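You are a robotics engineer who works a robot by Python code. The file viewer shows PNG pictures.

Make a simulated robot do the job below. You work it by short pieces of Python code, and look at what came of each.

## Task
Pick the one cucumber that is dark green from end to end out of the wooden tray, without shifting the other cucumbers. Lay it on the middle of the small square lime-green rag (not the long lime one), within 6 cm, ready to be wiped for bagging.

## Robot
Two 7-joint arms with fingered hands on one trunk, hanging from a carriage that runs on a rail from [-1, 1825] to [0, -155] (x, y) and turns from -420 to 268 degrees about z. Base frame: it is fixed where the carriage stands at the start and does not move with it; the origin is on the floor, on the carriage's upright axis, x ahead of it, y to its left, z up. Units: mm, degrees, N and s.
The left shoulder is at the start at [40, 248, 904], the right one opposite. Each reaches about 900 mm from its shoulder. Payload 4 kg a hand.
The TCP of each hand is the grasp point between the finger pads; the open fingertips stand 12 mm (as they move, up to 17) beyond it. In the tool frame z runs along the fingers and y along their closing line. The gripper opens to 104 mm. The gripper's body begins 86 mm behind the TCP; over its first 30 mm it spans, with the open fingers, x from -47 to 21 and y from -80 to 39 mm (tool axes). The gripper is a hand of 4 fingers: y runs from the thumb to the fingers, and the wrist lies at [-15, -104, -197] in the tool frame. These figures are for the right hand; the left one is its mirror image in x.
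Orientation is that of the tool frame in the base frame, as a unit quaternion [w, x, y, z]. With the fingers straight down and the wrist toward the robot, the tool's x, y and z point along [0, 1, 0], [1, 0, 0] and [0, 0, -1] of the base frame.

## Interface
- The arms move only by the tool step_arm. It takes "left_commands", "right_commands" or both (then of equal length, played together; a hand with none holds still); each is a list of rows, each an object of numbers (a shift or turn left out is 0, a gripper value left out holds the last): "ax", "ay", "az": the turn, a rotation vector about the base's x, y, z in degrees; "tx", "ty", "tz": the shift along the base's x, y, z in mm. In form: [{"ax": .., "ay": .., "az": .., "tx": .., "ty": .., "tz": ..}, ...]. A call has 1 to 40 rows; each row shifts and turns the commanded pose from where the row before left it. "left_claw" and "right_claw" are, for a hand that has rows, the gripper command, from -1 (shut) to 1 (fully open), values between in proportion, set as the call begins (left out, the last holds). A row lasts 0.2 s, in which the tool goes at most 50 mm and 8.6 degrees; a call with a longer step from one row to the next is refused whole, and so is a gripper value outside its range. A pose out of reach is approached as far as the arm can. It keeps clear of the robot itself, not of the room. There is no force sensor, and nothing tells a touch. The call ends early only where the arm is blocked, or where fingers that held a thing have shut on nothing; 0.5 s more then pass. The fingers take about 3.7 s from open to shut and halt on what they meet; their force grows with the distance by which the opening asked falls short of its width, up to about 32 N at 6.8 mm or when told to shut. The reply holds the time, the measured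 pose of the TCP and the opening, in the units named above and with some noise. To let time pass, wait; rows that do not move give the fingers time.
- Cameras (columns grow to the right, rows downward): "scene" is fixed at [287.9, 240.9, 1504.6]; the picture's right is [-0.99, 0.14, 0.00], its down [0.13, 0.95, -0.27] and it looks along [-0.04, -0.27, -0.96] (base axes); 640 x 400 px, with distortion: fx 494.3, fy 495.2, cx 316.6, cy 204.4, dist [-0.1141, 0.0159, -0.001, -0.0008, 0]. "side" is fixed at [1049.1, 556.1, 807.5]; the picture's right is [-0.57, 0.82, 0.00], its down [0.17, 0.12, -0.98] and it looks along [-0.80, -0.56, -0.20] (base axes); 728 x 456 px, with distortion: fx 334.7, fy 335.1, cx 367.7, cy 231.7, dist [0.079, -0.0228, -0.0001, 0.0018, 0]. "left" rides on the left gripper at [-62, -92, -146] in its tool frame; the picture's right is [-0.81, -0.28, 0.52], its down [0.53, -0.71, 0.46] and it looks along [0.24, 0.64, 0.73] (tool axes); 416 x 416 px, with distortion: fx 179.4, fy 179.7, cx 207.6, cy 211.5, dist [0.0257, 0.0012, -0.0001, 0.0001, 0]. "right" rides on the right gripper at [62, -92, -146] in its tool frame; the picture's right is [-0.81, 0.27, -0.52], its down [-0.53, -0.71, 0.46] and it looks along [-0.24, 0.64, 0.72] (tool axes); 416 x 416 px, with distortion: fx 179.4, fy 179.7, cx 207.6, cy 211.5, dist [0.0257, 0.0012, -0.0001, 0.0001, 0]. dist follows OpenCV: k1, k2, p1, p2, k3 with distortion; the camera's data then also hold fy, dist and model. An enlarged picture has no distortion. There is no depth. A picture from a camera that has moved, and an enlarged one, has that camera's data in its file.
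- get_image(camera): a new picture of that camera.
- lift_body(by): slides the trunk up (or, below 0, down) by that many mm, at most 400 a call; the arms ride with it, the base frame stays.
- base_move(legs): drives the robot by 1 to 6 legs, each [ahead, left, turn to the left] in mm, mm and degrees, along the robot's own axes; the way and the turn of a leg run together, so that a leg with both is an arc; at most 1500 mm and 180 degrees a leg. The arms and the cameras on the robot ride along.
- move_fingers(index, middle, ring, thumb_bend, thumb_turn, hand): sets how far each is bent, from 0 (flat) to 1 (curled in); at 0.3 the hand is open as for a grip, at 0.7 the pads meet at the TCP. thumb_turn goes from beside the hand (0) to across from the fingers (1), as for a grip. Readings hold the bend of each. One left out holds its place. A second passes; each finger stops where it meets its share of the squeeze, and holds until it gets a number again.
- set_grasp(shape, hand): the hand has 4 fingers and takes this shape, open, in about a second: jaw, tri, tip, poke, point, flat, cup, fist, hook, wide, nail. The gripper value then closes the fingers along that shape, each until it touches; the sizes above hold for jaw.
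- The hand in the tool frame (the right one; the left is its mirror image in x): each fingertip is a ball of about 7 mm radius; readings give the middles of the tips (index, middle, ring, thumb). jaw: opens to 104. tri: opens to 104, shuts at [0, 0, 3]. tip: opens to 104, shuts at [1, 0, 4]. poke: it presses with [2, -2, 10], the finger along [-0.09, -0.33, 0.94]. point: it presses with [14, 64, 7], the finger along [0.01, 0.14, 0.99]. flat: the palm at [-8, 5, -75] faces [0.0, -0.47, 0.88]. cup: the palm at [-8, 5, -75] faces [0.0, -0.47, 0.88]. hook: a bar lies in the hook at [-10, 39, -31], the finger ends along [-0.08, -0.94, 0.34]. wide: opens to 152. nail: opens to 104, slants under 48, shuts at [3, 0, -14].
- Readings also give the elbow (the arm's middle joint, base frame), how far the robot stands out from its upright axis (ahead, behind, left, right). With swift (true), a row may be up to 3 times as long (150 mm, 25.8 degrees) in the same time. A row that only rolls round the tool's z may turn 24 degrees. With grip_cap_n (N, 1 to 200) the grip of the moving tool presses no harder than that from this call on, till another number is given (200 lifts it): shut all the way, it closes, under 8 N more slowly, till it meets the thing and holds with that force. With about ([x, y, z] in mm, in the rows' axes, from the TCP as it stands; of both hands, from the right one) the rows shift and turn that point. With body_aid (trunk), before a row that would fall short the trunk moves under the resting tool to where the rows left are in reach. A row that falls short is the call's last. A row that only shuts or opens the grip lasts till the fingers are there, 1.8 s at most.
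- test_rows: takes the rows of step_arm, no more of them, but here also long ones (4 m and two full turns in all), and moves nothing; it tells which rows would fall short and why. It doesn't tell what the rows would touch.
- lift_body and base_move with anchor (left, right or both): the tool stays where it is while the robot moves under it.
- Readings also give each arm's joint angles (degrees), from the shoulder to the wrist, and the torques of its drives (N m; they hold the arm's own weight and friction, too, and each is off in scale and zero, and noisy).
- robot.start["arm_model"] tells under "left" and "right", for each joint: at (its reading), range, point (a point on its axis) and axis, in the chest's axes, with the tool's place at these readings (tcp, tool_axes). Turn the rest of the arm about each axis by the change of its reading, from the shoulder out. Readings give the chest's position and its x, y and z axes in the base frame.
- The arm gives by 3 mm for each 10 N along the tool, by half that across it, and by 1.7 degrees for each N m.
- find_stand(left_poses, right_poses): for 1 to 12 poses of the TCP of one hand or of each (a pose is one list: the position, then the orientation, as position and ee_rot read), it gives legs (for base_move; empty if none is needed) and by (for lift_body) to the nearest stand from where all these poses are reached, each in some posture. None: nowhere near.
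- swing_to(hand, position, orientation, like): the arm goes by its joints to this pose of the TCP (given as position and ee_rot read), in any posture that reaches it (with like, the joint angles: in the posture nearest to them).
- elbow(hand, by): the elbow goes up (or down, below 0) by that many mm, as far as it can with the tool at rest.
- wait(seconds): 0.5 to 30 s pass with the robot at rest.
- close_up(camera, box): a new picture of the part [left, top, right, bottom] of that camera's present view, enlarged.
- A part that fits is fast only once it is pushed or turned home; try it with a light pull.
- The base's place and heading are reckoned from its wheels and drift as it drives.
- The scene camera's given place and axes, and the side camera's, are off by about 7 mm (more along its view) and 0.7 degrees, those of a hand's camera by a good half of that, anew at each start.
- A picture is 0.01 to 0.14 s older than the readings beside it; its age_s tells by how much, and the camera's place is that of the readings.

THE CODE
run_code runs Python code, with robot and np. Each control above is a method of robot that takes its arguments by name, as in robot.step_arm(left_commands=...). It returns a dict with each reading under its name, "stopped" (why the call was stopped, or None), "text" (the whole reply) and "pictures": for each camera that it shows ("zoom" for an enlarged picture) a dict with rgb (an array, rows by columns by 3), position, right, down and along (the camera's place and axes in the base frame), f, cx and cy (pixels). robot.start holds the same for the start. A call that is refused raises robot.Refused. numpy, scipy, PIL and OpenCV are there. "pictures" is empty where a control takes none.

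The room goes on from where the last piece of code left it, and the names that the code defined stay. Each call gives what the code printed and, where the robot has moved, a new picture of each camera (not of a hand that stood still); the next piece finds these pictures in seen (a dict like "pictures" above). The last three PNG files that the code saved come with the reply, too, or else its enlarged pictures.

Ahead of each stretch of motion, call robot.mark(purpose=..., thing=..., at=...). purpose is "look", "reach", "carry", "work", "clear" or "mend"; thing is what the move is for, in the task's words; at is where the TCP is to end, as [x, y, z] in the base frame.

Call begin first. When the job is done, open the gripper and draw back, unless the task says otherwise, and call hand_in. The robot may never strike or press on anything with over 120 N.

Request:
begin()

```text
The code runs in /workdir/runs/start0.
clock: 0.0
left_position: [603.7, 5.6, 980.4]
left_ee_rot: [0.0, 0.706, 0.708, 0.001]
left_opening: 103.5
left_shape: jaw
left_bend: [0.3, 0.3, 0.3, 0.3, 0.97]
left_fingertips: [[-6.5, 58.6, 2.4], [11.2, 59.1, 4.7], [27.8, 60.1, -0.5], [0.4, -59.0, 1.3]]
left_joint angles: [107.9, 12.6, -70.5, 72.5, 67.5, -98.2, 55.1]
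left_joint torques: [19.72, -0.29, 7.75, -0.44, -0.47, 0.34, 0.03]
left_elbow: [346.1, 292.4, 1014.2]
right_position: [319.8, -330.3, 212.7]
right_ee_rot: [0.0, 0.707, 0.707, -0.001]
right_opening: 103.4
right_shape: jaw
right_bend: [0.3, 0.3, 0.3, 0.3, 0.97]
right_fingertips: [[5.5, 58.4, 2.3], [-11.1, 58.9, 3.7], [-27.6, 59.1, -0.2], [0.3, -59.1, 2.5]]
right_joint angles: [-26.7, 22.0, -6.9, 87.1, 8.8, -21.7, 14.6]
right_joint torques: [1.24, 4.51, 2.41, 5.86, -0.04, 0.63, 0.08]
right_elbow: [-69.0, -367.4, 621.5]
trunk travel left (down, up): [-26.0, 737.0]
robot x, y, heading: [0.2, 0.5, -0.3]
stands out: [680.0, 145.0, 370.0, 433.0]
chest position: [-0.1, -0.2, 904.9]
chest axes: [[1.0, 0.0, 0.0], [0.0, 1.0, 0.0], [0.0, 0.0, 1.0]]
at 0 s; pictures: scene, right, left, side
```

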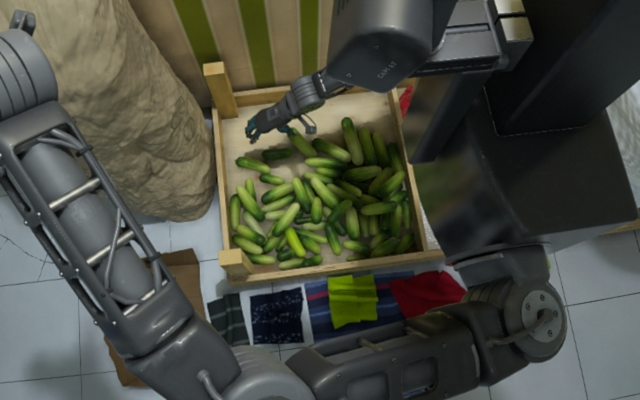

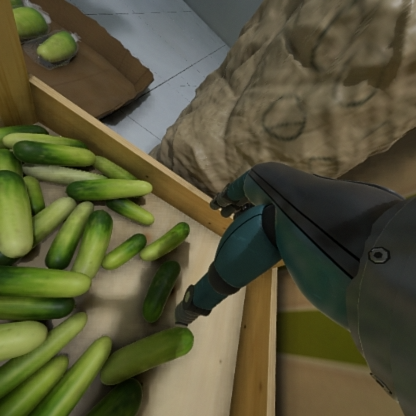

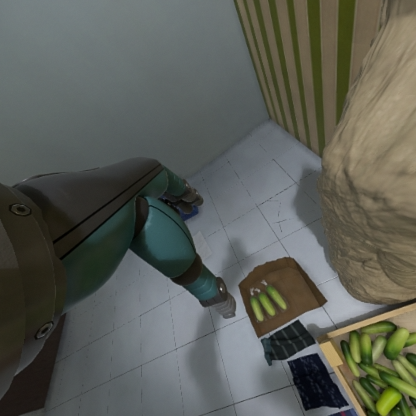

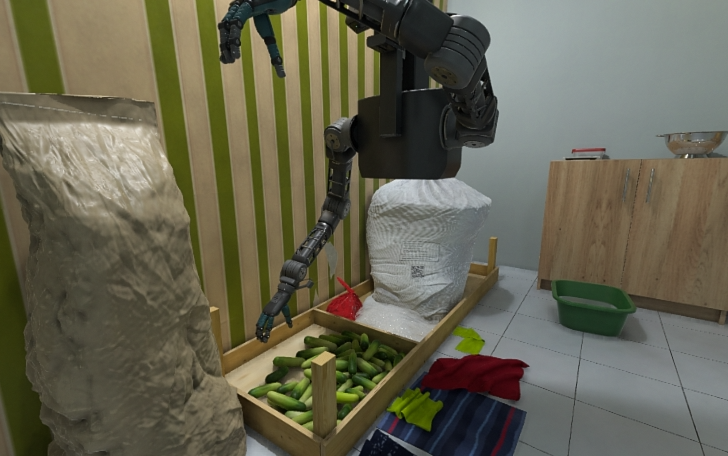

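```python
from PIL import Image
import cv2, json
print(robot.start.keys())
for k,p in robot.start['pictures'].items():
    print(k,{a:b for a,b in p.items() if a!='rgb'})
print(robot.start['arm_model'])
def cu(cam,box,name):
    r=robot.close_up(camera=cam,box=box)
    p=r['pictures']['zoom']
    Image.fromarray(np.asarray(p['rgb']).astype(np.uint8)).save(name)
    print(name,np.asarray(p['rgb']).shape,{a:b for a,b in p.items() if a!='rgb'})
    return p
z1=cu('scene',[210,90,430,290],'z1.png')
z2=cu('side',[360,300,560,456],'z2.png')
z3=cu('right',[80,200,240,400],'z3.png')
```

```text
dict_keys(['stopped', 'text', 'clock', 'left_position', 'left_ee_rot', 'left_opening', 'left_shape', 'left_bend', 'left_fingertips', 'left_joint angles', 'left_joint torques', 'left_elbow', 'right_position', 'right_ee_rot', 'right_opening', 'right_shape', 'right_bend', 'right_fingertips', 'right_joint angles', 'right_joint torques', 'right_elbow', 'trunk travel left (down, up)', 'robot x, y, heading', 'stands out', 'chest position', 'chest axes', 'pictures', 'arm_model'])
scene {'position': array([ 287.9,  240.9, 1504.6]), 'right': array([-0.9908,  0.135 ,  0.    ]), 'down': array([ 0.1299,  0.9535, -0.2719]), 'along': array([-0.0367, -0.2694, -0.9623]), 'f': 494.3, 'cx': 316.6, 'cy': 204.4, 'fy': 495.2, 'dist': array([-0.1141,  0.0159, -0.001 , -0.0008,  0.    ]), 'model': 'radial', 'age_s': 0.082}
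right {'position': array([ 226.3, -268.2,  360.9]), 'right': array([ 0.2767, -0.8105,  0.5162]), 'down': array([-0.7133, -0.5332, -0.4549]), 'along': array([ 0.6439, -0.2423, -0.7257]), 'f': 179.4, 'cx': 207.6, 'cy': 211.5, 'fy': 179.7, 'dist': array([ 0.0257,  0.0012, -0.0001,  0.0001,  0.    ]), 'model': 'radial', 'age_s': 0.044}
left {'position': array([ 511.8,  -57.2, 1127.4]), 'right': array([-0.2744, -0.8117, -0.5156]), 'down': array([-0.7145,  0.531 , -0.4557]), 'along': array([ 0.6437,  0.2433, -0.7256]), 'f': 179.4, 'cx': 207.6, 'cy': 211.5, 'fy': 179.7, 'dist': array([ 0.0257,  0.0012, -0.0001,  0.0001,  0.    ]), 'model': 'radial', 'age_s': 0.04}
side {'position': array([1049.1,  556.1,  807.5]), 'right': array([-0.5707,  0.8212,  0.    ]), 'down': array([ 0.1656,  0.1151, -0.9795]), 'along': array([-0.8043, -0.5589, -0.2017]), 'f': 334.7, 'cx': 367.7, 'cy': 231.7, 'fy': 335.1, 'dist': array([ 0.079 , -0.0228, -0.0001,  0.0018,  0.    ]), 'model': 'radial', 'age_s': 0.081}
{'left': {'at': [107.92, 12.64, -70.45, 72.52, 67.51, -98.16, 55.13], 'range': [[-66.0, 170.0], [-23.0, 147.0], [-147.0, 147.0], [2.0, 144.0], [-164.0, 164.0], [-115.0, 115.0], [-172.0, 172.0]], 'point': [[40.0, 176.5, 0.0], [40.0, 248.3, 0.0], [130.3, 269.6, 29.2], [344.1, 291.0, 109.2], [411.9, 214.6, 165.6], [499.8, 20.7, 274.2], [532.9, 20.7, 230.2]], 'axis': [[0.0, -1.0, 0.0], [-0.3076, 0.0, 0.9515], [-0.9284, -0.2188, -0.3002], [0.3596, -0.3265, -0.8741], [-0.3679, 0.8113, -0.4544], [-0.6548, -0.5729, -0.4929], [-0.6013, -0.0002, 0.799]], 'slides': [False, False, False, False, False, False, False], 'tcp': [604.1, 5.7, 76.9], 'tool_axes': [[-0.0014, 1.0, -0.0008], [1.0, 0.0014, -0.0006], [-0.0006, -0.0008, -1.0]]}, 'right': {'at': [-26.66, 22.03, -6.94, 87.09, 8.84, -21.65, 14.6], 'range':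 [[-66.0, 170.0], [-23.0, 147.0], [-147.0, 147.0], [2.0, 144.0], [-164.0, 164.0], [-115.0, 115.0], [-172.0, 172.0]], 'point': [[40.0, -176.5, 0.0], [40.0, -248.3, 0.0], [-0.5, -284.8, -80.6], [-68.3, -366.5, -283.7], [12.5, -367.8, -367.7], [214.4, -345.6, -493.8], [247.5, -345.6, -537.7]], 'axis': [[0.0, -1.0, 0.0], [-0.8937, 0.0, 0.4487], [-0.4159, -0.375, -0.8284], [0.275, -0.9202, 0.2785], [0.8446, 0.0929, -0.5273], [0.2012, -0.9677, 0.1518], [0.6019, -0.0001, -0.7986]], 'slides': [False, False, False, False, False, False, False], 'tcp': [318.9, -330.6, -691.0], 'tool_axes': [[0.0002, 1.0, 0.0], [1.0, -0.0002, 0.0001], [0.0001, 0.0, -1.0]]}}
z1.png (397, 640, 3) {'position': array([ 287.9,  240.9, 1504.6]), 'right': array([-0.9908,  0.135 ,  0.    ]), 'down': array([ 0.1299,  0.9535, -0.2719]), 'along': array([-0.0367, -0.2694, -0.9623]), 'f': 971.6, 'cx': 312.9, 'cy': 226.9, 'age_s': 0.082}
z2.png (453, 728, 3) {'position': array([1049.1,  556.1,  807.5]), 'right': array([-0.5707,  0.8212,  0.    ]), 'down': array([ 0.1656,  0.1151, -0.9795]), 'along': array([-0.8043, -0.5589, -0.2017]), 'f': 1002.9, 'cx': 95.4, 'cy': -199.0, 'age_s': 0.081}
z3.png (416, 416, 3) {'position': array([ 226.3, -268.2,  360.9]), 'right': array([ 0.2767, -0.8105,  0.5162]), 'down': array([-0.7133, -0.5332, -0.4549]), 'along': array([ 0.6439, -0.2423, -0.7257]), 'f': 383.9, 'cx': 308.1, 'cy': 24.5, 'age_s': 0.044}
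at 0 s; pictures: z1.png, z2.png, z3.png
```

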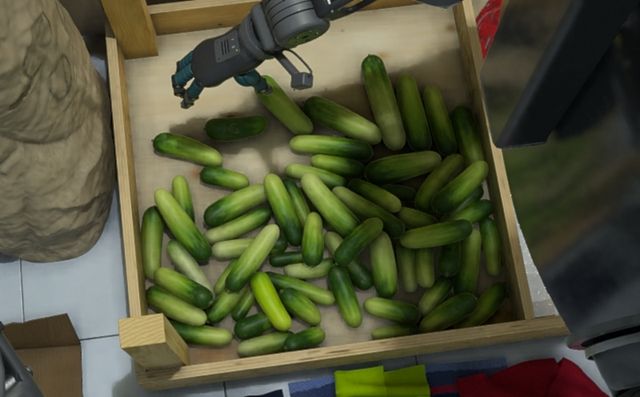

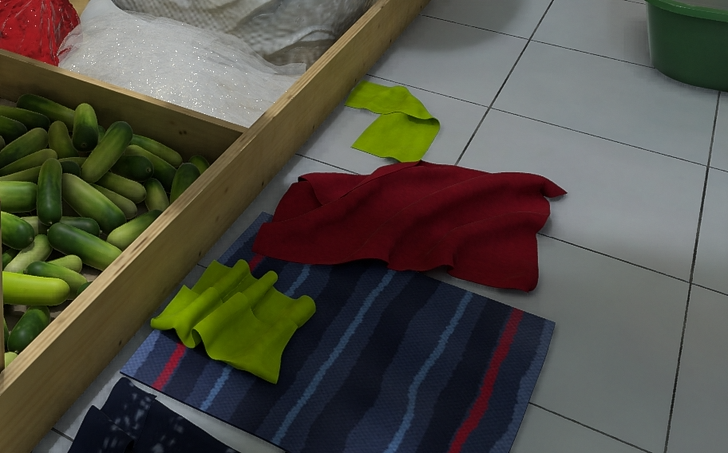

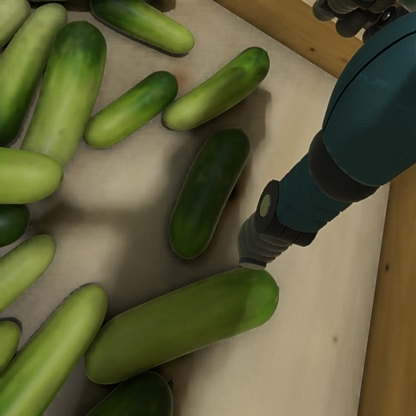

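```python
z4=cu('scene',[225,115,335,185],'z4.png')
z5=cu('scene',[300,260,410,345],'z5.png')
z6=cu('side',[425,310,515,370],'z6.png')
```

```text
z4.png (397, 640, 3) {'position': array([ 287.9,  240.9, 1504.6]), 'right': array([-0.9908,  0.135 ,  0.    ]), 'down': array([ 0.1299,  0.9535, -0.2719]), 'along': array([-0.0367, -0.2694, -0.9623]), 'f': 2784.1, 'cx': 527.5, 'cy': 505.9, 'age_s': 0.082}
z5.png (397, 640, 3) {'position': array([ 287.9,  240.9, 1504.6]), 'right': array([-0.9908,  0.135 ,  0.    ]), 'down': array([ 0.1299,  0.9535, -0.2719]), 'along': array([-0.0367, -0.2694, -0.9623]), 'f': 2259.0, 'cx': 141.5, 'cy': -254.1, 'age_s': 0.082}
z6.png (453, 728, 3) {'position': array([1049.1,  556.1,  807.5]), 'right': array([-0.5707,  0.8212,  0.    ]), 'down': array([ 0.1656,  0.1151, -0.9795]), 'along': array([-0.8043, -0.5589, -0.2017]), 'f': 2556.7, 'cx': -403.0, 'cy': -586.5, 'age_s': 0.081}
at 0 s; pictures: z4.png, z5.png, z6.png
```

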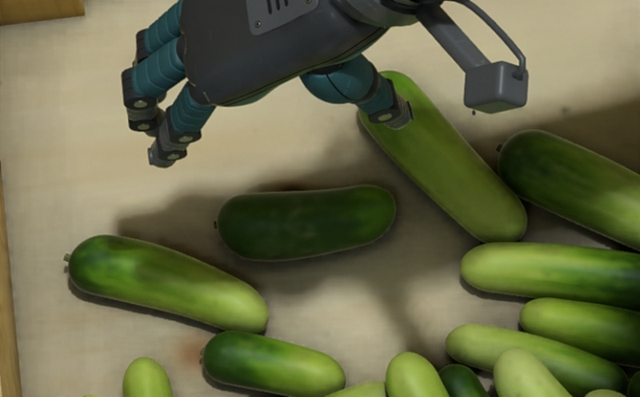

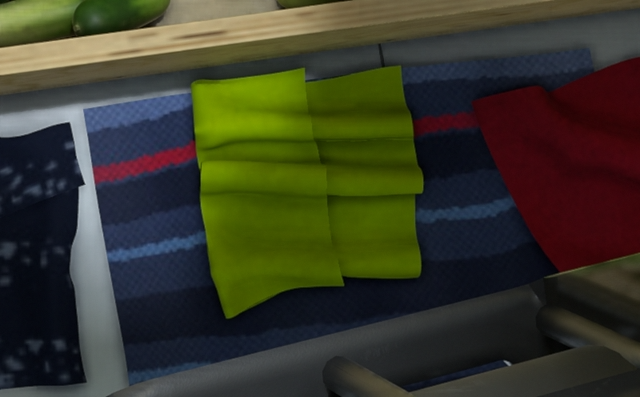

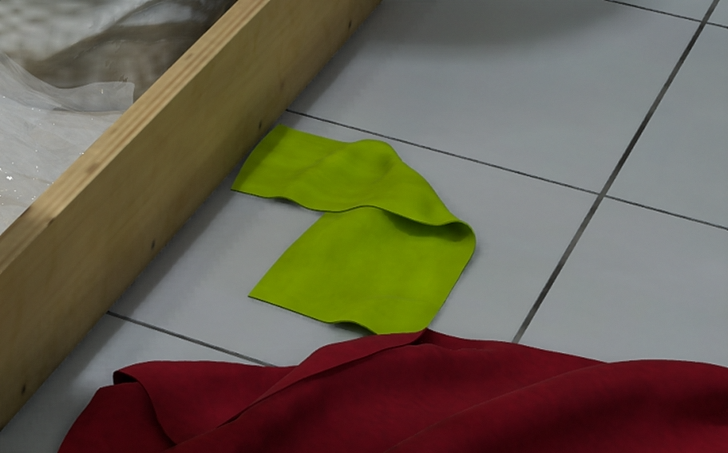

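```python
z7=cu('side',[230,330,350,410],'z7.png')
z8=cu('right',[115,245,205,335],'z8.png')
z9=cu('side',[360,370,480,445],'z9.png')
```

```text
z7.png (453, 728, 3) {'position': array([1049.1,  556.1,  807.5]), 'right': array([-0.5707,  0.8212,  0.    ]), 'down': array([ 0.1656,  0.1151, -0.9795]), 'along': array([-0.8043, -0.5589, -0.2017]), 'f': 1942.8, 'cx': 808.1, 'cy': -560.5, 'age_s': 0.081}
z8.png (416, 416, 3) {'position': array([ 226.3, -268.2,  360.9]), 'right': array([ 0.2767, -0.8105,  0.5162]), 'down': array([-0.7133, -0.5332, -0.4549]), 'along': array([ 0.6439, -0.2423, -0.7257]), 'f': 835.7, 'cx': 428.0, 'cy': -153.2, 'age_s': 0.044}
z9.png (453, 728, 3) {'position': array([1049.1,  556.1,  807.5]), 'right': array([-0.5707,  0.8212,  0.    ]), 'down': array([ 0.1656,  0.1151, -0.9795]), 'along': array([-0.8043, -0.5589, -0.2017]), 'f': 2071.9, 'cx': 47.9, 'cy': -834.5, 'age_s': 0.081}
at 0 s; pictures: z7.png, z8.png, z9.png
```

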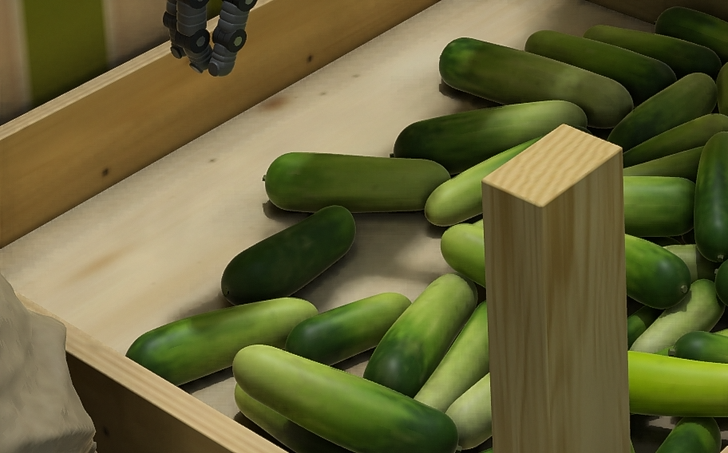

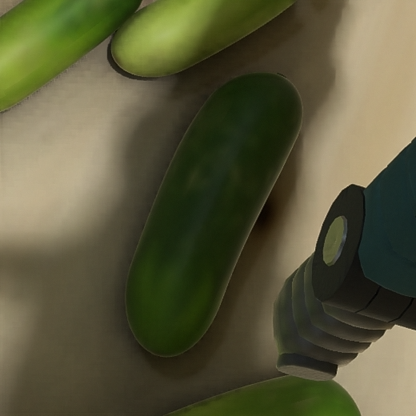

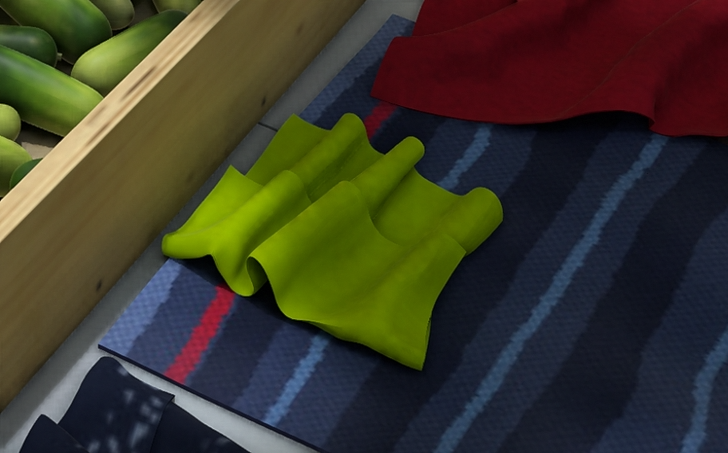

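```python
def ray(p,u,v):
    if 'dist' in p:
        K=np.array([[p['f'],0,p['cx']],[0,p.get('fy',p['f']),p['cy']],[0,0,1]])
        x,y=cv2.undistortPoints(np.array([[[u,v]]],float),K,np.array(p['dist'],float))[0,0]
    else:
        x=(u-p['cx'])/p['f'];y=(v-p['cy'])/p['f']
    d=np.array(p['along'])+x*np.array(p['right'])+y*np.array(p['down'])
    return np.array(p['position'],float),d/np.linalg.norm(d)
def tri(*obs):
    A=np.zeros((3,3));b=np.zeros(3);R=[]
    for p,u,v in obs:
        o,d=ray(p,u,v);M=np.eye(3)-np.outer(d,d);A+=M;b+=M@o;R.append((o,M))
    X=np.linalg.solve(A,b)
    return X.round(1),[round(float(np.linalg.norm(M@(X-o))),1) for o,M in R]
def onz(p,u,v,z):
    o,d=ray(p,u,v);return (o+d*(z-o[2])/d[2]).round(1)
def proj(p,X):
    X=np.atleast_2d(np.array(X,float))-p['position']
    c=np.stack([X@p['right'],X@p['down'],X@p['along']],1)
    K=np.array([[p['f'],0,p['cx']],[0,p.get('fy',p['f']),p['cy']],[0,0,1]])
    return cv2.projectPoints(c,np.zeros(3),np.zeros(3),K,np.array(p.get('dist',np.zeros(5)),float))[0][:,0]
print('stem',tri((z4,216,225),(z8,282,75)))
print('end A centre',tri((z4,250,227),(z8,258,115),(z7,250,277)))
print('end B centre',tri((z4,367,212),(z8,170,310),(z7,330,230)))
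print('mid',tri((z4,307,223),(z8,208,210),(z7,290,257)))
print('mid s+r',tri((z4,307,223),(z8,208,210)))
print('mid s+side',tri((z4,307,223),(z7,290,257)))
print('mid r+side',tri((z8,208,210),(z7,290,257)))
print('nbr1 (left) ends',tri((z4,95,262),(z3,253,62),(z7,152,360)),tri((z4,245,308),(z3,178,116),(z7,295,318)))
print('nbr2 (thumb side) ends',tri((z4,390,102),(z3,252,293),(z7,293,181)),tri((z4,497,213),(z3,115,355),(z7,425,186)))
print('nbr3 ends',tri((z4,227,355),(z3,162,86),(z7,308,342)),tri((z4,325,378),(z3,100,133),(z7,392,310)))
print('rag corners')
print(tri((z5,228,318),(z9,422,370)))
print(tri((z5,401,66),(z9,295,115)))
print(tri((z5,193,81),(z9,163,243)))
print(tri((z5,304,68),(z9,231,166)))
print(tri((z5,421,275),(z9,500,215)))
print(tri((z5,343,286),(z9,466,251)))
print('mat corner',tri((z5,84,109),(z9,98,346)), tri((z5,590,47),(z9,392,14)))
print('post', tri((z1,120,320),(z7,482,180)),tri((z1,163,314),(z7,563,124)),tri((z1,166,343),(z7,622,148)),tri((z1,122,349),(z7,542,206)))
```

```text
stem (array([ 384.6, -368.7,   -4.6]), [4.9, 4.9])
end A centre (array([ 354.5, -352.1,   41.3]), [10.2, 10.3, 4.5])
end B centre (array([ 286.2, -353.1,   38.1]), [12.2, 13.7, 4.2])
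mid (array([ 320.4, -352.1,   36.2]), [12.5, 14.0, 5.4])
mid s+r (array([ 330.2, -373.7,  -38.4]), [8.6, 8.6])
mid s+side (array([ 331.6, -344.4,   50.9]), [1.2, 1.2])
mid r+side (array([ 312.3, -355.3,   33.2]), [7.8, 7.8])
nbr1 (left) ends (array([ 441.1, -339.7,   40.2]), [12.0, 10.3, 5.1]) (array([ 361., -303.,   37.]), [11.9, 12.6, 4.0])
nbr2 (thumb side) ends (array([ 267. , -413.7,   42.7]), [10.6, 11.4, 2.4]) (array([ 214.6, -339.1,   42. ]), [11.5, 13.9, 2.6])
nbr3 ends (array([ 374.6, -276.9,   39.6]), [11.0, 10.7, 3.8]) (array([ 321.9, -257.7,   39. ]), [11.4, 12.5, 4.0])
rag corners
(array([228.1, 208.2,  27. ]), [0.1, 0.1])
(array([92.7, 65.6, 26.2]), [0.2, 0.2])
(array([228.4,  58.3,  28.8]), [1.3, 1.3])
(array([155.9,  59. ,  29.5]), [0.5, 0.5])
(array([102.7, 197.4,  26.2]), [1.2, 1.2])
(array([153.9, 198.6,  39.1]), [0.4, 0.4])
mat corner (array([301.3,  65.6,  22. ]), [1.1, 1.1]) (array([-32.3,  68.8,  23.5]), [0.9, 0.9])
post (array([495.2,  -5.2, 313.8]), [0.8, 0.8]) (array([441.6,  -5.4, 314.5]), [0.7, 0.7]) (array([441.6,  30.8, 314.8]), [0.3, 0.3]) (array([495.7,  31.1, 314.8]), [0.6, 0.6])
at 0 s; pictures: none, as the robot has not moved
```

```python
a1=cu('left',[250,290,376,416],'a1.png')
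a2=cu('right',[0,40,140,180],'a2.png')
a3=cu('scene',[150,230,310,350],'a3.png')
```

```text
a1.png (416, 416, 3) {'position': array([ 511.8,  -57.2, 1127.4]), 'right': array([-0.2744, -0.8117, -0.5156]), 'down': array([-0.7145,  0.531 , -0.4557]), 'along': array([ 0.6437,  0.2433, -0.7256]), 'f': 607.5, 'cx': -139.0, 'cy': -255.5, 'age_s': 0.04}
a2.png (416, 416, 3) {'position': array([ 226.3, -268.2,  360.9]), 'right': array([ 0.2767, -0.8105,  0.5162]), 'down': array([-0.7133, -0.5332, -0.4549]), 'along': array([ 0.6439, -0.2423, -0.7257]), 'f': 547.7, 'cx': 614.7, 'cy': 508.7, 'age_s': 0.044}
a3.png (397, 640, 3) {'position': array([ 287.9,  240.9, 1504.6]), 'right': array([-0.9908,  0.135 ,  0.    ]), 'down': array([ 0.1299,  0.9535, -0.2719]), 'along': array([-0.0367, -0.2694, -0.9623]), 'f': 1590.9, 'cx': 604.9, 'cy': -82.4, 'age_s': 0.082}
at 0 s; pictures: a1.png, a2.png, a3.png
```

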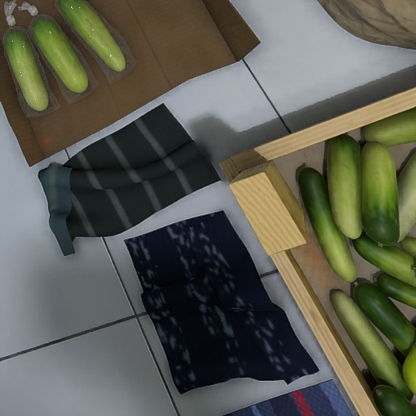

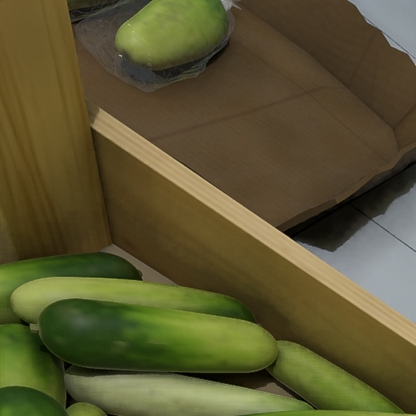

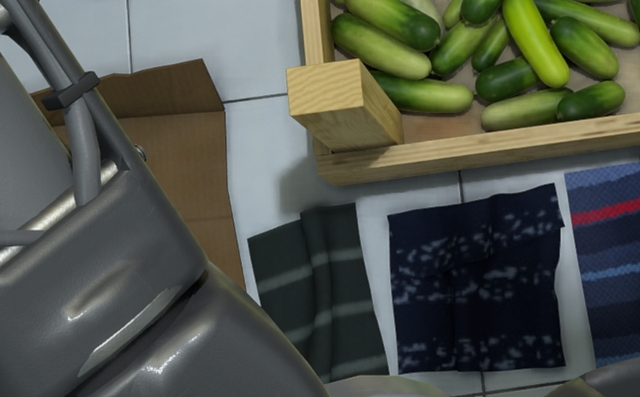

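```python
a4=cu('side',[235,285,325,350],'a4.png')
a5=cu('right',[160,160,300,340],'a5.png')
a6=cu('side',[200,10,310,85],'a6.png')
```

```text
a4.png (453, 728, 3) {'position': array([1049.1,  556.1,  807.5]), 'right': array([-0.5707,  0.8212,  0.    ]), 'down': array([ 0.1656,  0.1151, -0.9795]), 'along': array([-0.8043, -0.5589, -0.2017]), 'f': 2358.6, 'cx': 975.4, 'cy': -371.0, 'age_s': 0.081}
a5.png (416, 416, 3) {'position': array([ 226.3, -268.2,  360.9]), 'right': array([ 0.2767, -0.8105,  0.5162]), 'down': array([-0.7133, -0.5332, -0.4549]), 'along': array([ 0.6439, -0.2423, -0.7257]), 'f': 419.5, 'cx': 156.2, 'cy': 119.8, 'age_s': 0.044}
a6.png (453, 728, 3) {'position': array([1049.1,  556.1,  807.5]), 'right': array([-0.5707,  0.8212,  0.    ]), 'down': array([ 0.1656,  0.1151, -0.9795]), 'along': array([-0.8043, -0.5589, -0.2017]), 'f': 2097.9, 'cx': 1052.5, 'cy': 1347.2, 'age_s': 0.081}
at 0 s; pictures: a4.png, a5.png, a6.png
```

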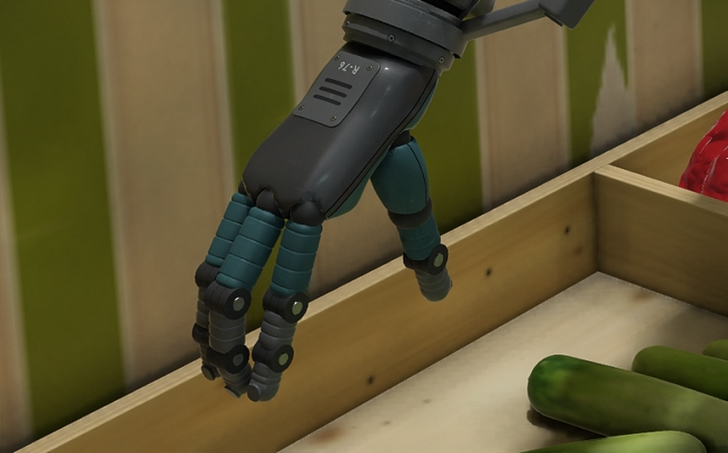

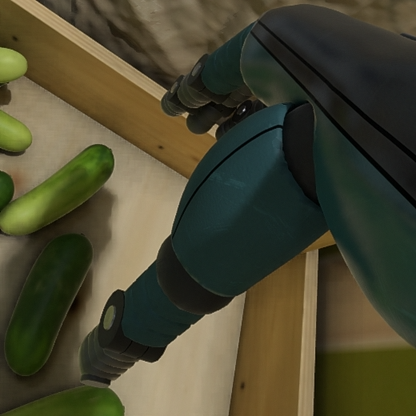

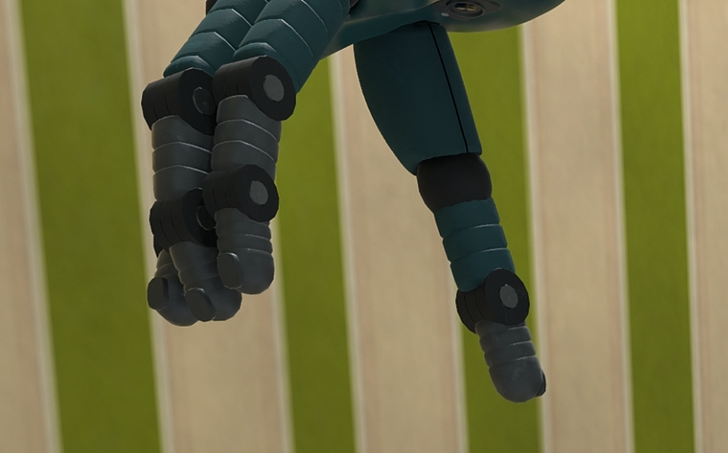

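```python
from scipy.spatial.transform import Rotation as Rot
from scipy.optimize import least_squares
def q2R(q): return Rot.from_quat([q[1],q[2],q[3],q[0]]).as_matrix()
def R2q(R):
    q=Rot.from_matrix(R).as_quat(); return [q[3],q[0],q[1],q[2]]
S=robot.start
def tips(r,h): return np.array(r[h+'_position'])+np.array(r[h+'_fingertips'])@q2R(r[h+'_ee_rot']).T
TR=tips(S,'right');TL=tips(S,'left')
print(TR,TL)
print('a4',proj(a4,TR));print('z4',proj(z4,TR));print('a5',proj(a5,TR));print('z8',proj(z8,TR));print('a6',proj(a6,TL))
print('cam in z4',proj(z4,[226.3,-268.2,360.9]))
```

```text
[[ 378.1966829  -324.8033171   210.3096228 ]
 [ 378.69471881 -341.40528119  208.93239785]
 [ 378.90025138 -357.89974862  212.85544519]
 [ 260.69652275 -330.00347725  210.28317324]] [[ 6.62321491e+02 -7.30856326e-01  9.78073826e+02]
 [ 6.62774649e+02  1.69737268e+01  9.75799539e+02]
 [ 6.63720323e+02  3.35691063e+01  9.81024391e+02]
 [ 5.44700999e+02  5.83499646e+00  9.79016999e+02]]
a4 [[278.47512437 391.29844838]
 [255.70790266 384.316073  ]
 [233.2442983  367.47468847]
 [451.28611884 294.07988293]]
z4 [[196.43043126 155.03620014]
 [192.35985211 125.88537323]
 [187.68829199  92.74450741]
 [427.854514   116.28399427]]
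a5 [[175.52555884 101.44070563]
 [198.96633042 118.79824406]
 [227.22453166 131.46408283]
 [104.23241283 340.21158264]]
z8 [[ 466.49909302 -189.7741652 ]
 [ 513.19623918 -155.19563157]
 [ 569.49034829 -129.96358994]
 [ 324.47362908  285.88929585]]
a6 [[208.42470433 293.71148882]
 [245.93799142 291.60260737]
 [278.58990771 259.66826248]
 [545.46622669 373.84346871]]
cam in z4 [[510.22229648  96.23892771]]
at 0 s; pictures: none, as the robot has not moved
```

```python
camof={id(z1):'s',id(z4):'s',id(z5):'s',id(a3):'s',id(z2):'d',id(z6):'d',id(z7):'d',id(z9):'d',id(a4):'d',id(a6):'d',id(z3):'r',id(z8):'r',id(a2):'r',id(a5):'r',id(a1):'l'}
known=[(a4,TR[0],263,388,3),(a4,TR[1],238,381,3),(a4,TR[2],215,366,4),(a4,TR[3],436,287,3),
(z4,TR[0],166,154,4),(z4,TR[3],396,115,5),
(a5,TR[0],175,103,3),(a5,TR[1],199,122,3),(z8,TR[3],308,335,12),
(a6,TL[0],178,298,4),(a6,TL[1],214,295,4),(a6,TL[2],246,268,4),(a6,TL[3],518,377,4)]
pts={
'stem':[(z4,216,225,2),(z8,282,75,4)],
'A':[(z4,250,227,4),(z8,258,115,6),(z7,250,277,4)],
'B':[(z4,367,212,4),(z8,170,310,6),(z7,330,230,4)],
'n1a':[(z4,95,262,4),(z3,253,62,4),(z7,152,360,5)],
'n1b':[(z4,245,308,4),(z3,178,116,4),(z7,295,318,5)],
'n2a':[(z4,390,102,5),(z3,252,293,4),(z7,293,181,4)],
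'n2b':[(z4,497,213,4),(z3,115,355,4),(z7,425,186,4)],
'n3a':[(z4,227,355,4),(z3,162,86,4),(z7,308,342,4)],
'n3b':[(z4,325,378,4),(z3,100,133,4),(z7,392,310,4)],
'r1':[(z5,228,318,2),(z9,422,370,2)],'r2':[(z5,401,66,2),(z9,295,115,2)],'r3':[(z5,193,81,2),(z9,163,238,4)],
'r4':[(z5,304,68,2),(z9,231,166,2)],'r5':[(z5,421,275,3),(z9,500,215,5)],'r6':[(z5,343,286,2),(z9,466,251,2)],
'mat1':[(z5,84,109,2),(z9,98,346,2),(a1,333,379,1.5)],'mat2':[(z5,590,47,2),(z9,392,14,2)],
'p1':[(a3,287,68,2),(z7,482,180,2)],'p2':[(a3,359,59,2),(z7,563,124,2)],'p3':[(a3,363,105,2),(z7,622,148,2)],'p4':[(a3,290,115,2),(z7,542,206,2),(a1,229,184,2)],
'navy1':[(a3,388,215,2),(a1,224,210,1.5)],'navy2':[(a3,555,183,2),(a1,319,371,1.5),(z9,104,356,4)],
'gr1':[(a3,248,239,2),(a1,163,103,1.5)],
'tile':[(a3,483,393,2),(a1,136,316,1.5)],
'cb':[(a3,203,58,2),(a1,261,42,1.5)],
}
zprior={'tile':(0,0.5),'mat1':(4,2),'mat2':(4,2),'gr1':(2,4),'navy1':(2,4)}
names=list(pts);cams=['s','d','r','l']
def corr(p,x):
    R=Rot.from_rotvec(np.radians(x[3:])).as_matrix()
    q=dict(p);q['position']=np.array(p['position'])+x[:3]
    for k in('right','down','along'):q[k]=R@np.array(p[k])
    return q
camref={'s':z1,'d':z2,'r':z3,'l':a1}
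def res(x):
    C={c:x[6*i:6*i+6] for i,c in enumerate(cams)};P=x[24:].reshape(-1,3);out=[]
    for c in cams:
        s=1 if c in 'sd' else 0.6
        p=camref[c];t=C[c][:3]
        out+=[t@p['right']/(5*s),t@p['down']/(5*s),t@p['along']/(9*s)]+list(C[c][3:]/(0.5*s))
    for p,X,u,v,s in known: out+=list((proj(corr(p,C[camof[id(p)]]),X)[0]-[u,v])/s)
    for n,X in zip(names,P):
        for p,u,v,s in pts[n]: out+=list((proj(corr(p,C[camof[id(p)]]),X)[0]-[u,v])/s)
        if n in zprior: out.append((X[2]-zprior[n][0])/zprior[n][1])
    return np.array(out)
x0=np.concatenate([np.zeros(24)]+[tri(*[o[:3] for o in pts[n]])[0] for n in names])
sol=least_squares(res,x0,loss='soft_l1')
C={c:sol.x[6*i:6*i+6] for i,c in enumerate(cams)};P=dict(zip(names,sol.x[24:].reshape(-1,3)))
np.set_printoptions(suppress=True,precision=2,linewidth=150)
print(C);print(sol.cost)
for n in names: print(n,P[n])
print(res(sol.x).round(1))
```

```text
{'s': array([-3.04, -0.32, -2.3 ,  0.08,  0.53, -0.04]), 'd': array([-0.08,  3.95,  3.49, -0.03, -0.36, -0.42]), 'r': array([ 7.38, -2.16, -5.7 ,  0.02, -0.03,  0.03]), 'l': array([-1.28,  1.47, -0.18,  0.12,  0.19, -0.01])}
8.973025751653047
stem [ 366.28 -351.01   43.87]
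A [ 348.56 -349.28   41.36]
B [ 280.55 -351.31   35.16]
n1a [ 434.37 -337.54   41.24]
n1b [ 355.26 -301.62   35.95]
n2a [ 261.95 -410.8    40.91]
n2b [ 208.43 -339.39   34.27]
n3a [ 368.44 -275.42   38.4 ]
n3b [ 316.4  -256.58   35.9 ]
r1 [210.65 209.47   6.61]
r2 [73.25 65.47  6.89]
r3 [211.48  57.49  13.35]
r4 [137.56  58.47  10.64]
r5 [ 83.11 199.47   5.98]
r6 [135.43 200.15  19.25]
mat1 [285.17  64.46   3.34]
mat2 [-53.8   69.1    3.79]
p1 [483.59  -7.25 304.86]
p2 [428.91  -7.06 305.15]
p3 [428.97  28.88 305.19]
p4 [483.91  28.79 305.28]
navy1 [452.    80.82   2.48]
navy2 [294.77  73.32   8.69]
gr1 [583.41  84.74   1.56]
tile [383.03 250.85   0.02]
cb [601.38 -79.34  52.29]
[ 0.6 -0.   0.3  0.2  1.1 -0.1  0.7 -0.6 -0.3 -0.1 -0.7 -0.8  0.3 -0.5  1.7  0.1 -0.1  0.1 -0.2  0.6 -0.1  0.4  0.6 -0.  -0.1  0.   0.6  0.1  0.6
 -0.3 -0.3  0.9 -0.3 -0.2  0.2 -0.  -0.1  0.3  0.1  0.   0.4 -0.7 -0.1  0.2  0.3  0.4  0.4 -0.8 -0.2 -0.2 -0.1 -0.3 -0.5 -0.  -0.5 -0.5 -0.4  0.1
  0.3  0.   0.4 -0.3  0.2 -0.4  0.4  0.2  0.6  0.4  0.4 -0.2 -0.6 -0.1  0.3  0.3  0.6 -0.1 -0.1 -0.  -0.4  0.8  0.1  0.7 -0.3 -0.2  0.3  0.6  0.3
  0.1 -0.4 -0.2  0.1 -0.  -0.3 -0.  -0.3 -0.  -0.1 -0.4 -0.1 -0.2  0.2  0.2 -0.1 -0.2  0.2  0.   0.1  0.2 -0.2 -0.   0.1  0.2 -0.3 -0.   0.1  0.1
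 -0.1 -0.  -0.1 -0.3  0.4  0.  -0.1 -0.1  0.1  0.  -0.2 -0.1  0.  -0.2 -0.2  0.1 -0.3 -0.2 -0.1  0.2 -0.1 -0.1  0.   0.1 -0.  -0.  -0.1 -0.1  0.1
  0.   0.1  0.1 -0.1 -0.   0.3 -0.1 -0.3  0.  -0.5  0.3  0.2  0.1  0.1 -0.2  0.1  0.   0.2 -0.   0.1 -0.4  0.  -0.3 -0.   0.1  0.3 -0.1  0.2  0.4
  0.4 -0.3  0.   0.  -0.  -0.  -0. ]
at 0 s; pictures: none, as the robot has not moved
```

```python
def cs(p): return corr(p,C['s'])
def cd(p): return corr(p,C['d'])
def cr0(p): return corr(p,C['r'])
def topview(p,z,x0,x1,y0,y1,s=3,grid=20):
    xs=np.arange(x1,x0,-1/s);ys=np.arange(y0,y1,1/s)
    X,Y=np.meshgrid(xs,ys);Q=np.stack([X.ravel(),Y.ravel(),np.full(X.size,z)],1)
    uv=proj(p,Q).reshape(X.shape+(2,)).astype(np.float32)
    im=cv2.remap(np.asarray(p['rgb']).astype(np.uint8),uv[...,0],uv[...,1],cv2.INTER_CUBIC)
    im=(255*(im/255.)**0.7).astype(np.uint8);ov=im.copy()
    for x in range(int(np.ceil(x0/grid))*grid,x1,grid):
        u=int((x1-x)*s);cv2.line(ov,(u,0),(u,im.shape[0]),(255,255,255),1)
    for y in range(int(np.ceil(y0/grid))*grid,y1,grid):
        v=int((y-y0)*s);cv2.line(ov,(0,v),(im.shape[1],v),(255,255,255),1)
    im=cv2.addWeighted(im,.75,ov,.25,0)
    for x in range(int(np.ceil(x0/grid))*grid,x1,grid): cv2.putText(im,str(x),(int((x1-x)*s)-12,12),0,.4,(255,0,0),1)
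    for y in range(int(np.ceil(y0/grid))*grid,y1,grid): cv2.putText(im,str(y),(0,int((y-y0)*s)+4),0,.4,(255,0,0),1)
    return im
Image.fromarray(topview(cs(z4),39,190,460,-450,-250)).save('t1.png')
Image.fromarray(topview(cr0(z3),39,190,460,-450,-250)).save('t2.png')
Image.fromarray(topview(cs(z5),12,20,280,20,240)).save('t3.png')
sc=cs(S['pictures']['scene']);sd=cd(S['pictures']['side'])
print('divider/backwall top corner',tri((cd(a4),594,171),(cs(z1),453,4)))
print('floor corner',onz(cd(a4),599,270,20))
print('wall top near post',tri((cr0(a2),91,125),(corr(a1,C['l']),271,160)))
R0=q2R([0,.70711,.70711,0])
def yawR(a,tilt=0): return Rot.from_euler('z',a,degrees=True).as_matrix()@R0@Rot.from_euler('x',tilt,degrees=True).as_matrix()
for yaw in (90,-90):
    q=R2q(yawR(yaw))
    for nm,ps in (('grasp',[[315,-350,37]+q,[315,-350,200]+q]),('place',[[145,132,30]+q,[145,132,200]+q]),('both',[[315,-350,37]+q,[145,132,30]+q])):
        try:
            r=robot.find_stand(right_poses=ps);print(yaw,nm,r['text'] if r else None)
        except Exception as e: print(e)
```

```text
divider/backwall top corner (array([ -44.9, -491.8,  115.6]), [12.7, 12.7])
floor corner [ -74.4 -536.7   20. ]
wall top near post (array([485.1, -10.2,  97.5]), [0.5, 0.5])
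90 grasp legs: None
by: None
90 place legs: None
by: None
90 both legs: None
by: None
-90 grasp legs: None
by: None
-90 place legs: None
by: None
-90 both legs: None
by: None
at 0 s; pictures: scene, side, t1.png, t2.png, t3.png
```

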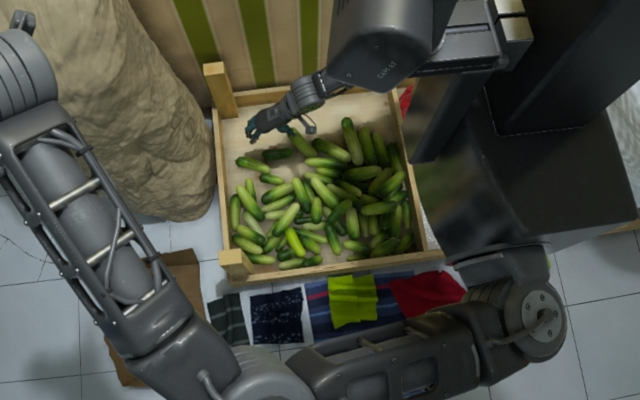

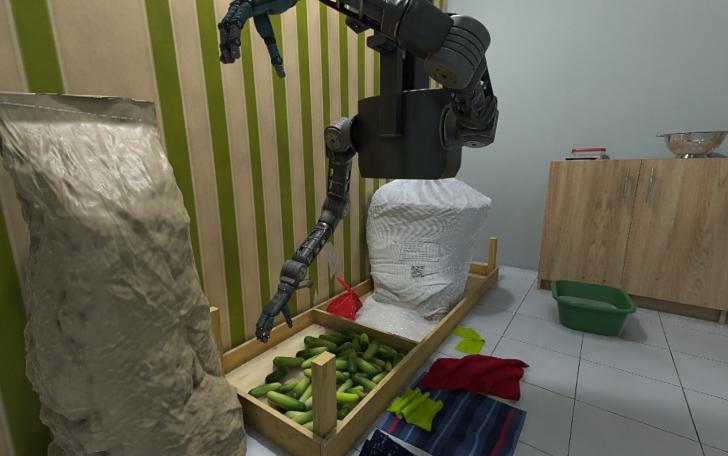

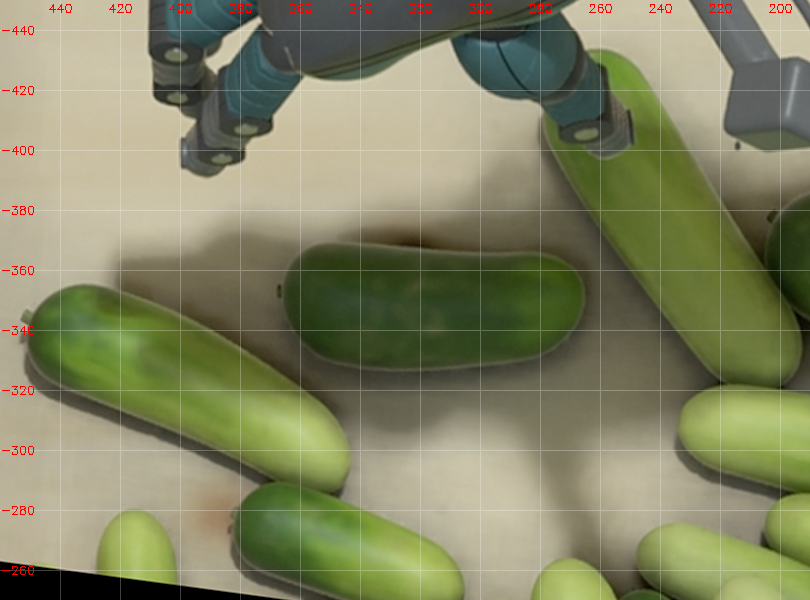

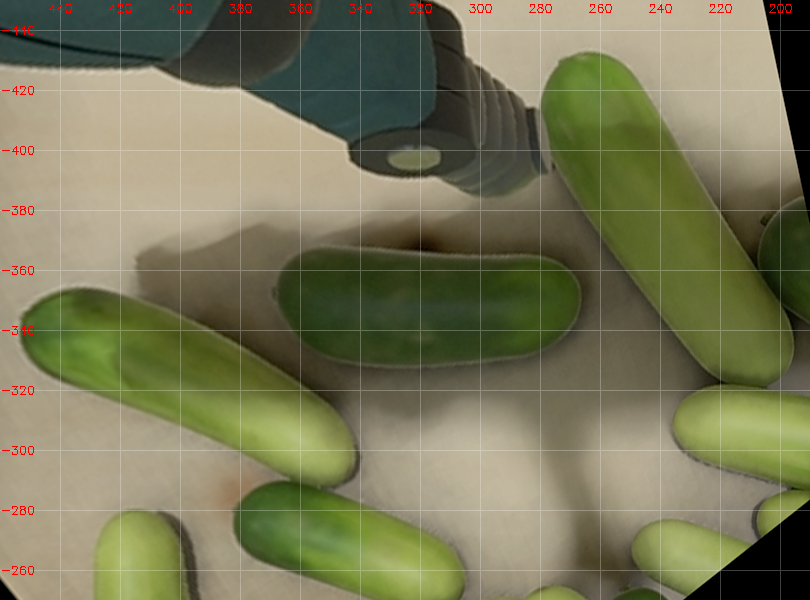

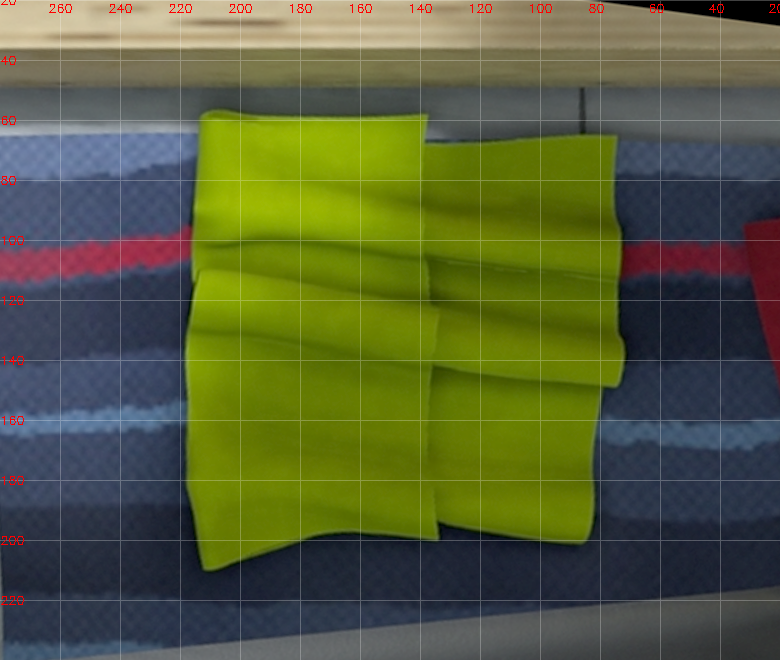

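```python
AM=S['arm_model']['right']
at=np.array(AM['at']);PT=np.array(AM['point']);AX=np.array(AM['axis']);AX/=np.linalg.norm(AX,axis=1)[:,None];RG=np.array(AM['range'])
TA=np.array(AM['tool_axes']).T
def rodr(a,t):
    K=np.array([[0,-a[2],a[1]],[a[2],0,-a[0]],[-a[1],a[0],0]]);return np.eye(3)+np.sin(t)*K+(1-np.cos(t))*K@K
def fk(q,stand=(0,0,904.9)):
    R=rodr([0,0,1],np.radians(stand[1]));t=np.array([0,stand[0],stand[2]],float);pp=[]
    for i in range(7):
        pp.append(R@PT[i]+t)
        Ri=rodr(AX[i],np.radians(q[i]-at[i]));t=t+R@(PT[i]-Ri@PT[i]);R=R@Ri
    return R@np.array(AM['tcp'])+t,R@TA,np.array(pp)
for e in (2,10,20,25,30,40,50,60,87):
    q=at.copy();q[3]=e;p,R,pp=fk(q);print(e,np.linalg.norm(pp[5]-pp[1]))
print(fk(np.zeros(7)))
def ik(p,R,stand,q0=at,w=0.02):
    def f(q):
        a,b,_=fk(q,stand);return np.concatenate([a-p,200*Rot.from_matrix(b@R.T).as_rotvec(),w*(q-q0)])
    s=least_squares(f,np.clip(q0,RG[:,0]+3.1,RG[:,1]-3.1),bounds=(RG[:,0]+3,RG[:,1]-3))
    return s.x,np.linalg.norm(s.fun[:6])
for rows in ([{'tz':-175}],[{'tz':-50}]*3+[{'tz':-25}],[{'az':-90}]+[{'tz':-25}]*7,[{'az':90}]+[{'tz':-25}]*7):
    print(robot.test_rows(right_commands=rows)['text'])
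```

```text
2 676.8740122430801
10 678.6998985658482
20 676.3402589008112
25 673.2306126930853
30 668.8415268024271
40 656.2610547609124
50 638.6950915933415
60 616.2780969383668
87 532.9845210630539
(array([   4.67, -233.19,    8.62]), array([[ 0. ,  0.8, -0.6],
       [ 1. , -0. ,  0. ],
       [ 0. , -0.6, -0.8]]), array([[  40.  , -176.5 ,  904.9 ],
       [  40.  , -248.3 ,  904.9 ],
       [  39.97, -248.3 ,  807.59],
       [  70.74, -248.26,  580.49],
       [  39.94, -248.27,  468.07],
       [  39.91, -248.24,  229.  ],
       [  39.92, -248.23,  174.02]]))
right hand would fall short: row 1 (row 1: the arm is stretched; short by 21.0 mm and 0.0 degrees; no clear posture reaches the last pose from here; with body_aid the robot looks for a place from which the rows are in reach)
right fingertips at the last pose, as now bent (base frame): [[377.0, -325.0, 35.0], [378.0, -342.0, 34.0], [378.0, -359.0, 38.0], [260.0, -331.0, 36.0]]
right hand would fall short: row 4 (row 4: the arm is stretched; short by 20.0 mm and 0.0 degrees; no clear posture reaches the last pose from here; with body_aid the robot looks for a place from which the rows are in reach)
right fingertips at the last pose, as now bent (base frame): [[377.0, -325.0, 35.0], [378.0, -342.0, 34.0], [378.0, -359.0, 38.0], [260.0, -331.0, 36.0]]
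right hand would fall short: row 7, 8 (row 7: the arm is stretched; short by 17.0 mm and 0.0 degrees; no clear posture reaches the last pose from here; with body_aid the robot looks for a place from which the rows are in reach)
right fingertips at the last pose, as now bent (base frame): [[325.0, -389.0, 35.0], [308.0, -390.0, 34.0], [291.0, -390.0, 38.0], [319.0, -272.0, 36.0]]
right hand would fall short: row 5, 6, 7, 8 (row 5: the arm is stretched; short by 10.0 mm and 0.0 degrees; no clear posture reaches the last pose from here; with body_aid the robot looks for a place from which the rows are in reach)
right fingertips at the last pose, as now bent (base frame): [[313.0, -273.0, 35.0], [330.0, -272.0, 34.0], [347.0, -272.0, 38.0], [319.0, -390.0, 36.0]]
at 0 s; pictures: scene, side
```

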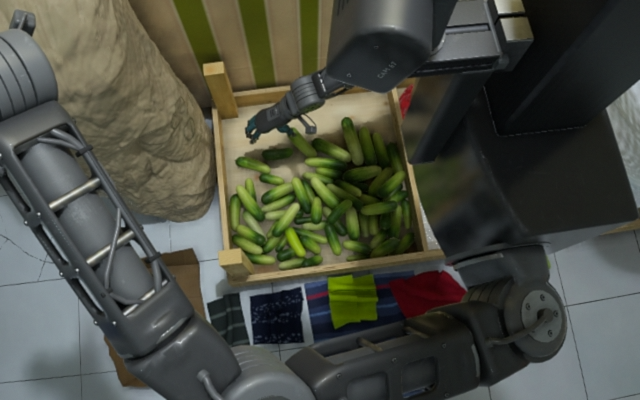

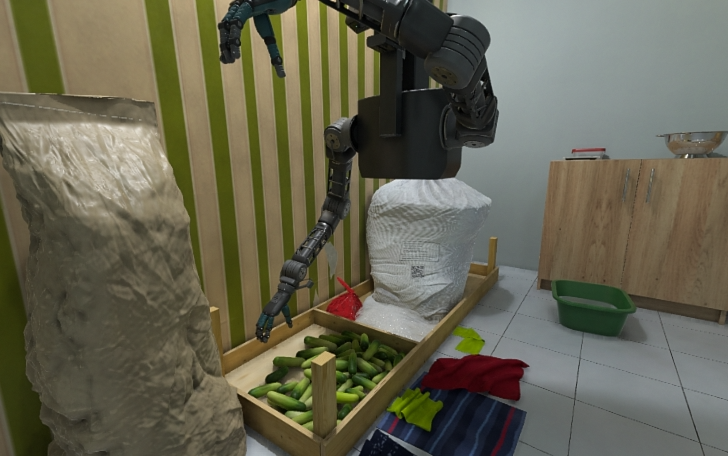

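```python
def onx(p,u,v,x):
    o,d=ray(p,u,v);return (o+d*(x-o[0])/d[0]).round(1)
print('fold edge',[onx(cd(z9),u,v,136) for u,v in [(231,166),(262,187),(288,171),(311,203),(345,181),(365,200),(375,230),(400,245),(445,233),(466,251)]])
print('far edge',[onx(cd(z9),u,v,75) for u,v in [(295,115),(328,130),(350,113),(368,140),(385,153),(412,137),(416,167),(460,195),(482,187),(502,210)]])
print('near edge',[onx(cd(z9),u,v,215) for u,v in [(163,245),(185,259),(210,256),(228,285),(250,295),(252,257),(280,305),(320,327),(422,370)]])
for th in (25,35,45):
    print('theta',th)
    q=at.copy()
    for t in np.linspace(0,th,4):
        q,e=ik(np.array([320,-330,187]),yawR(0),(0,t,879),q)
    print(q,e,fk(q,(0,th,879))[2][3])
    for s in np.linspace(0,1,13)[1:]:
        q,e=ik(np.array([320+4*s,-330-17*s,187-80*s*s]),yawR(-90*s),(0,th,879),q)
        if round(s*12)%3==0: print(q,round(e,2),fk(q,(0,th,879))[2][3])
    for z in (80,60,40):
        q,e=ik(np.array([324,-347,z]),yawR(-90),(0,th,879),q)
    print('grasp',q,round(e,2),fk(q,(0,th,879))[2][3])
    for z in (80,130,190):
        q,e=ik(np.array([324,-347,z]),yawR(-90),(0,th,879),q)
    for s in np.linspace(0,1,7)[1:]:
        q,e=ik(np.array([324-185*s,53+64*s,190-165*s*s]),yawR(-90),(400,th,879),q)
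    print('place',q,round(e,2),fk(q,(400,th,879))[2][3])
```

```text
fold edge [array([136. ,  57.8,   9.2]), array([136. ,  77.9,   4.4]), array([136. ,  94.1,  21.7]), array([136. , 108.8,   7.8]), array([136. , 129. ,  30.7]), array([136. , 141.3,  24.2]), array([136. , 147.8,   8.4]), array([136. , 162.7,   5.9]), array([136. , 188.1,  25. ]), array([136. , 200.3,  19.6])]
far edge [array([75. , 66.7,  8.3]), array([75. , 88.4,  7.4]), array([ 75. , 102.1,  24.3]), array([ 75. , 114. ,  11.6]), array([ 75. , 124.9,   7.7]), array([ 75. , 141.1,  25. ]), array([ 75. , 144.2,   6.9]), array([ 75. , 171.3,   0.7]), array([ 75. , 184. ,  11.4]), array([ 75. , 196.3,   2.2])]
near edge [array([215. ,  60.5,  12.6]), array([215. ,  74.3,  10.3]), array([215. ,  89.5,  19.3]), array([215. , 100.7,   6.9]), array([215. , 113.9,   7.1]), array([215. , 114.6,  30.3]), array([215. , 131.5,   9.6]), array([215. , 154.7,   7.7]), array([215. , 211.2,  10.6])]
theta 25
[-47.32   9.88  14.66  90.81   6.7  -11.38  21.17] 0.0016202547791116962 [ -25.83 -355.86  641.37]
[-38.14 -11.04  30.29  91.64  -5.2  -18.28  24.76] 0.0 [ -39.62 -240.63  609.85]
[-28.22 -20.    39.22  88.35 -32.   -24.4   53.79] 0.01 [ -12.44 -177.48  593.26]
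[-19.88 -20.    42.31  80.34 -49.63 -35.64  83.54] 0.0 [  25.77 -160.96  577.93]
[ -8.54 -17.06  49.41  66.29 -57.62 -45.1  104.46] 0.0 [  85.69 -153.63  562.56]
grasp [ -0.47  -3.74  45.19  34.15 -69.51 -39.53 128.6 ] 0.01 [ 158.68 -200.6   553.69]
place [-19.14 -10.87  21.5   39.06 -69.31 -42.95 154.2 ] 0.02 [ 49.2  204.28 566.64]
theta 35
[-52.82   3.62  20.8   89.69   8.05  -6.15  22.62] 0.0019463126881842804 [  -3.46 -343.82  660.87]
[-41.77 -15.54  37.2   91.09  -0.75 -14.41  24.87] 0.0 [ -22.69 -234.77  625.85]
[-34.02 -20.    41.59  88.58 -32.38 -23.88  64.57] 0.01 [  -4.74 -194.37  607.67]
[-25.01 -20.    45.76  81.49 -44.87 -35.9   88.44] 0.0 [  31.16 -171.1   586.84]
[-13.53 -16.77  53.45  68.55 -50.45 -45.29 106.02] 0.0 [  88.73 -155.54  565.8 ]
grasp [ -6.24  -4.24  50.49  38.48 -62.45 -38.31 127.62] 0.01 [ 161.94 -189.29  553.53]
place [-21.73 -11.17  23.85  38.3  -65.17 -41.93 159.22] 0.02 [ 70.27 207.93 570.71]
theta 45
[-56.97  -2.38  25.51  87.01  10.35  -0.5   23.96] 0.002268187638094522 [  21.9  -328.88  678.74]
[-44.79 -19.64  43.07  89.09   4.48 -10.32  25.01] 0.0 [  -3.7  -228.62  641.32]
[-40.13 -20.    42.43  87.4  -34.47 -23.34  78.09] 0.01 [   9.27 -212.5   625.88]
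[-30.57 -20.    47.84  81.15 -40.47 -35.97  95.05] 0.0 [  40.67 -183.83  599.32]
[-19.24 -16.27  55.71  69.03 -42.88 -45.56 109.4 ] 0.0 [  94.15 -162.89  572.56]
grasp [-11.64  -3.98  53.58  39.33 -54.98 -37.06 129.15] 0.01 [ 171.62 -182.6   556.66]
place [-23.61 -11.15  24.92  35.66 -60.76 -40.48 165.47] 0.02 [ 95.69 215.33 573.9 ]
at 0 s; pictures: none, as the robot has not moved
```

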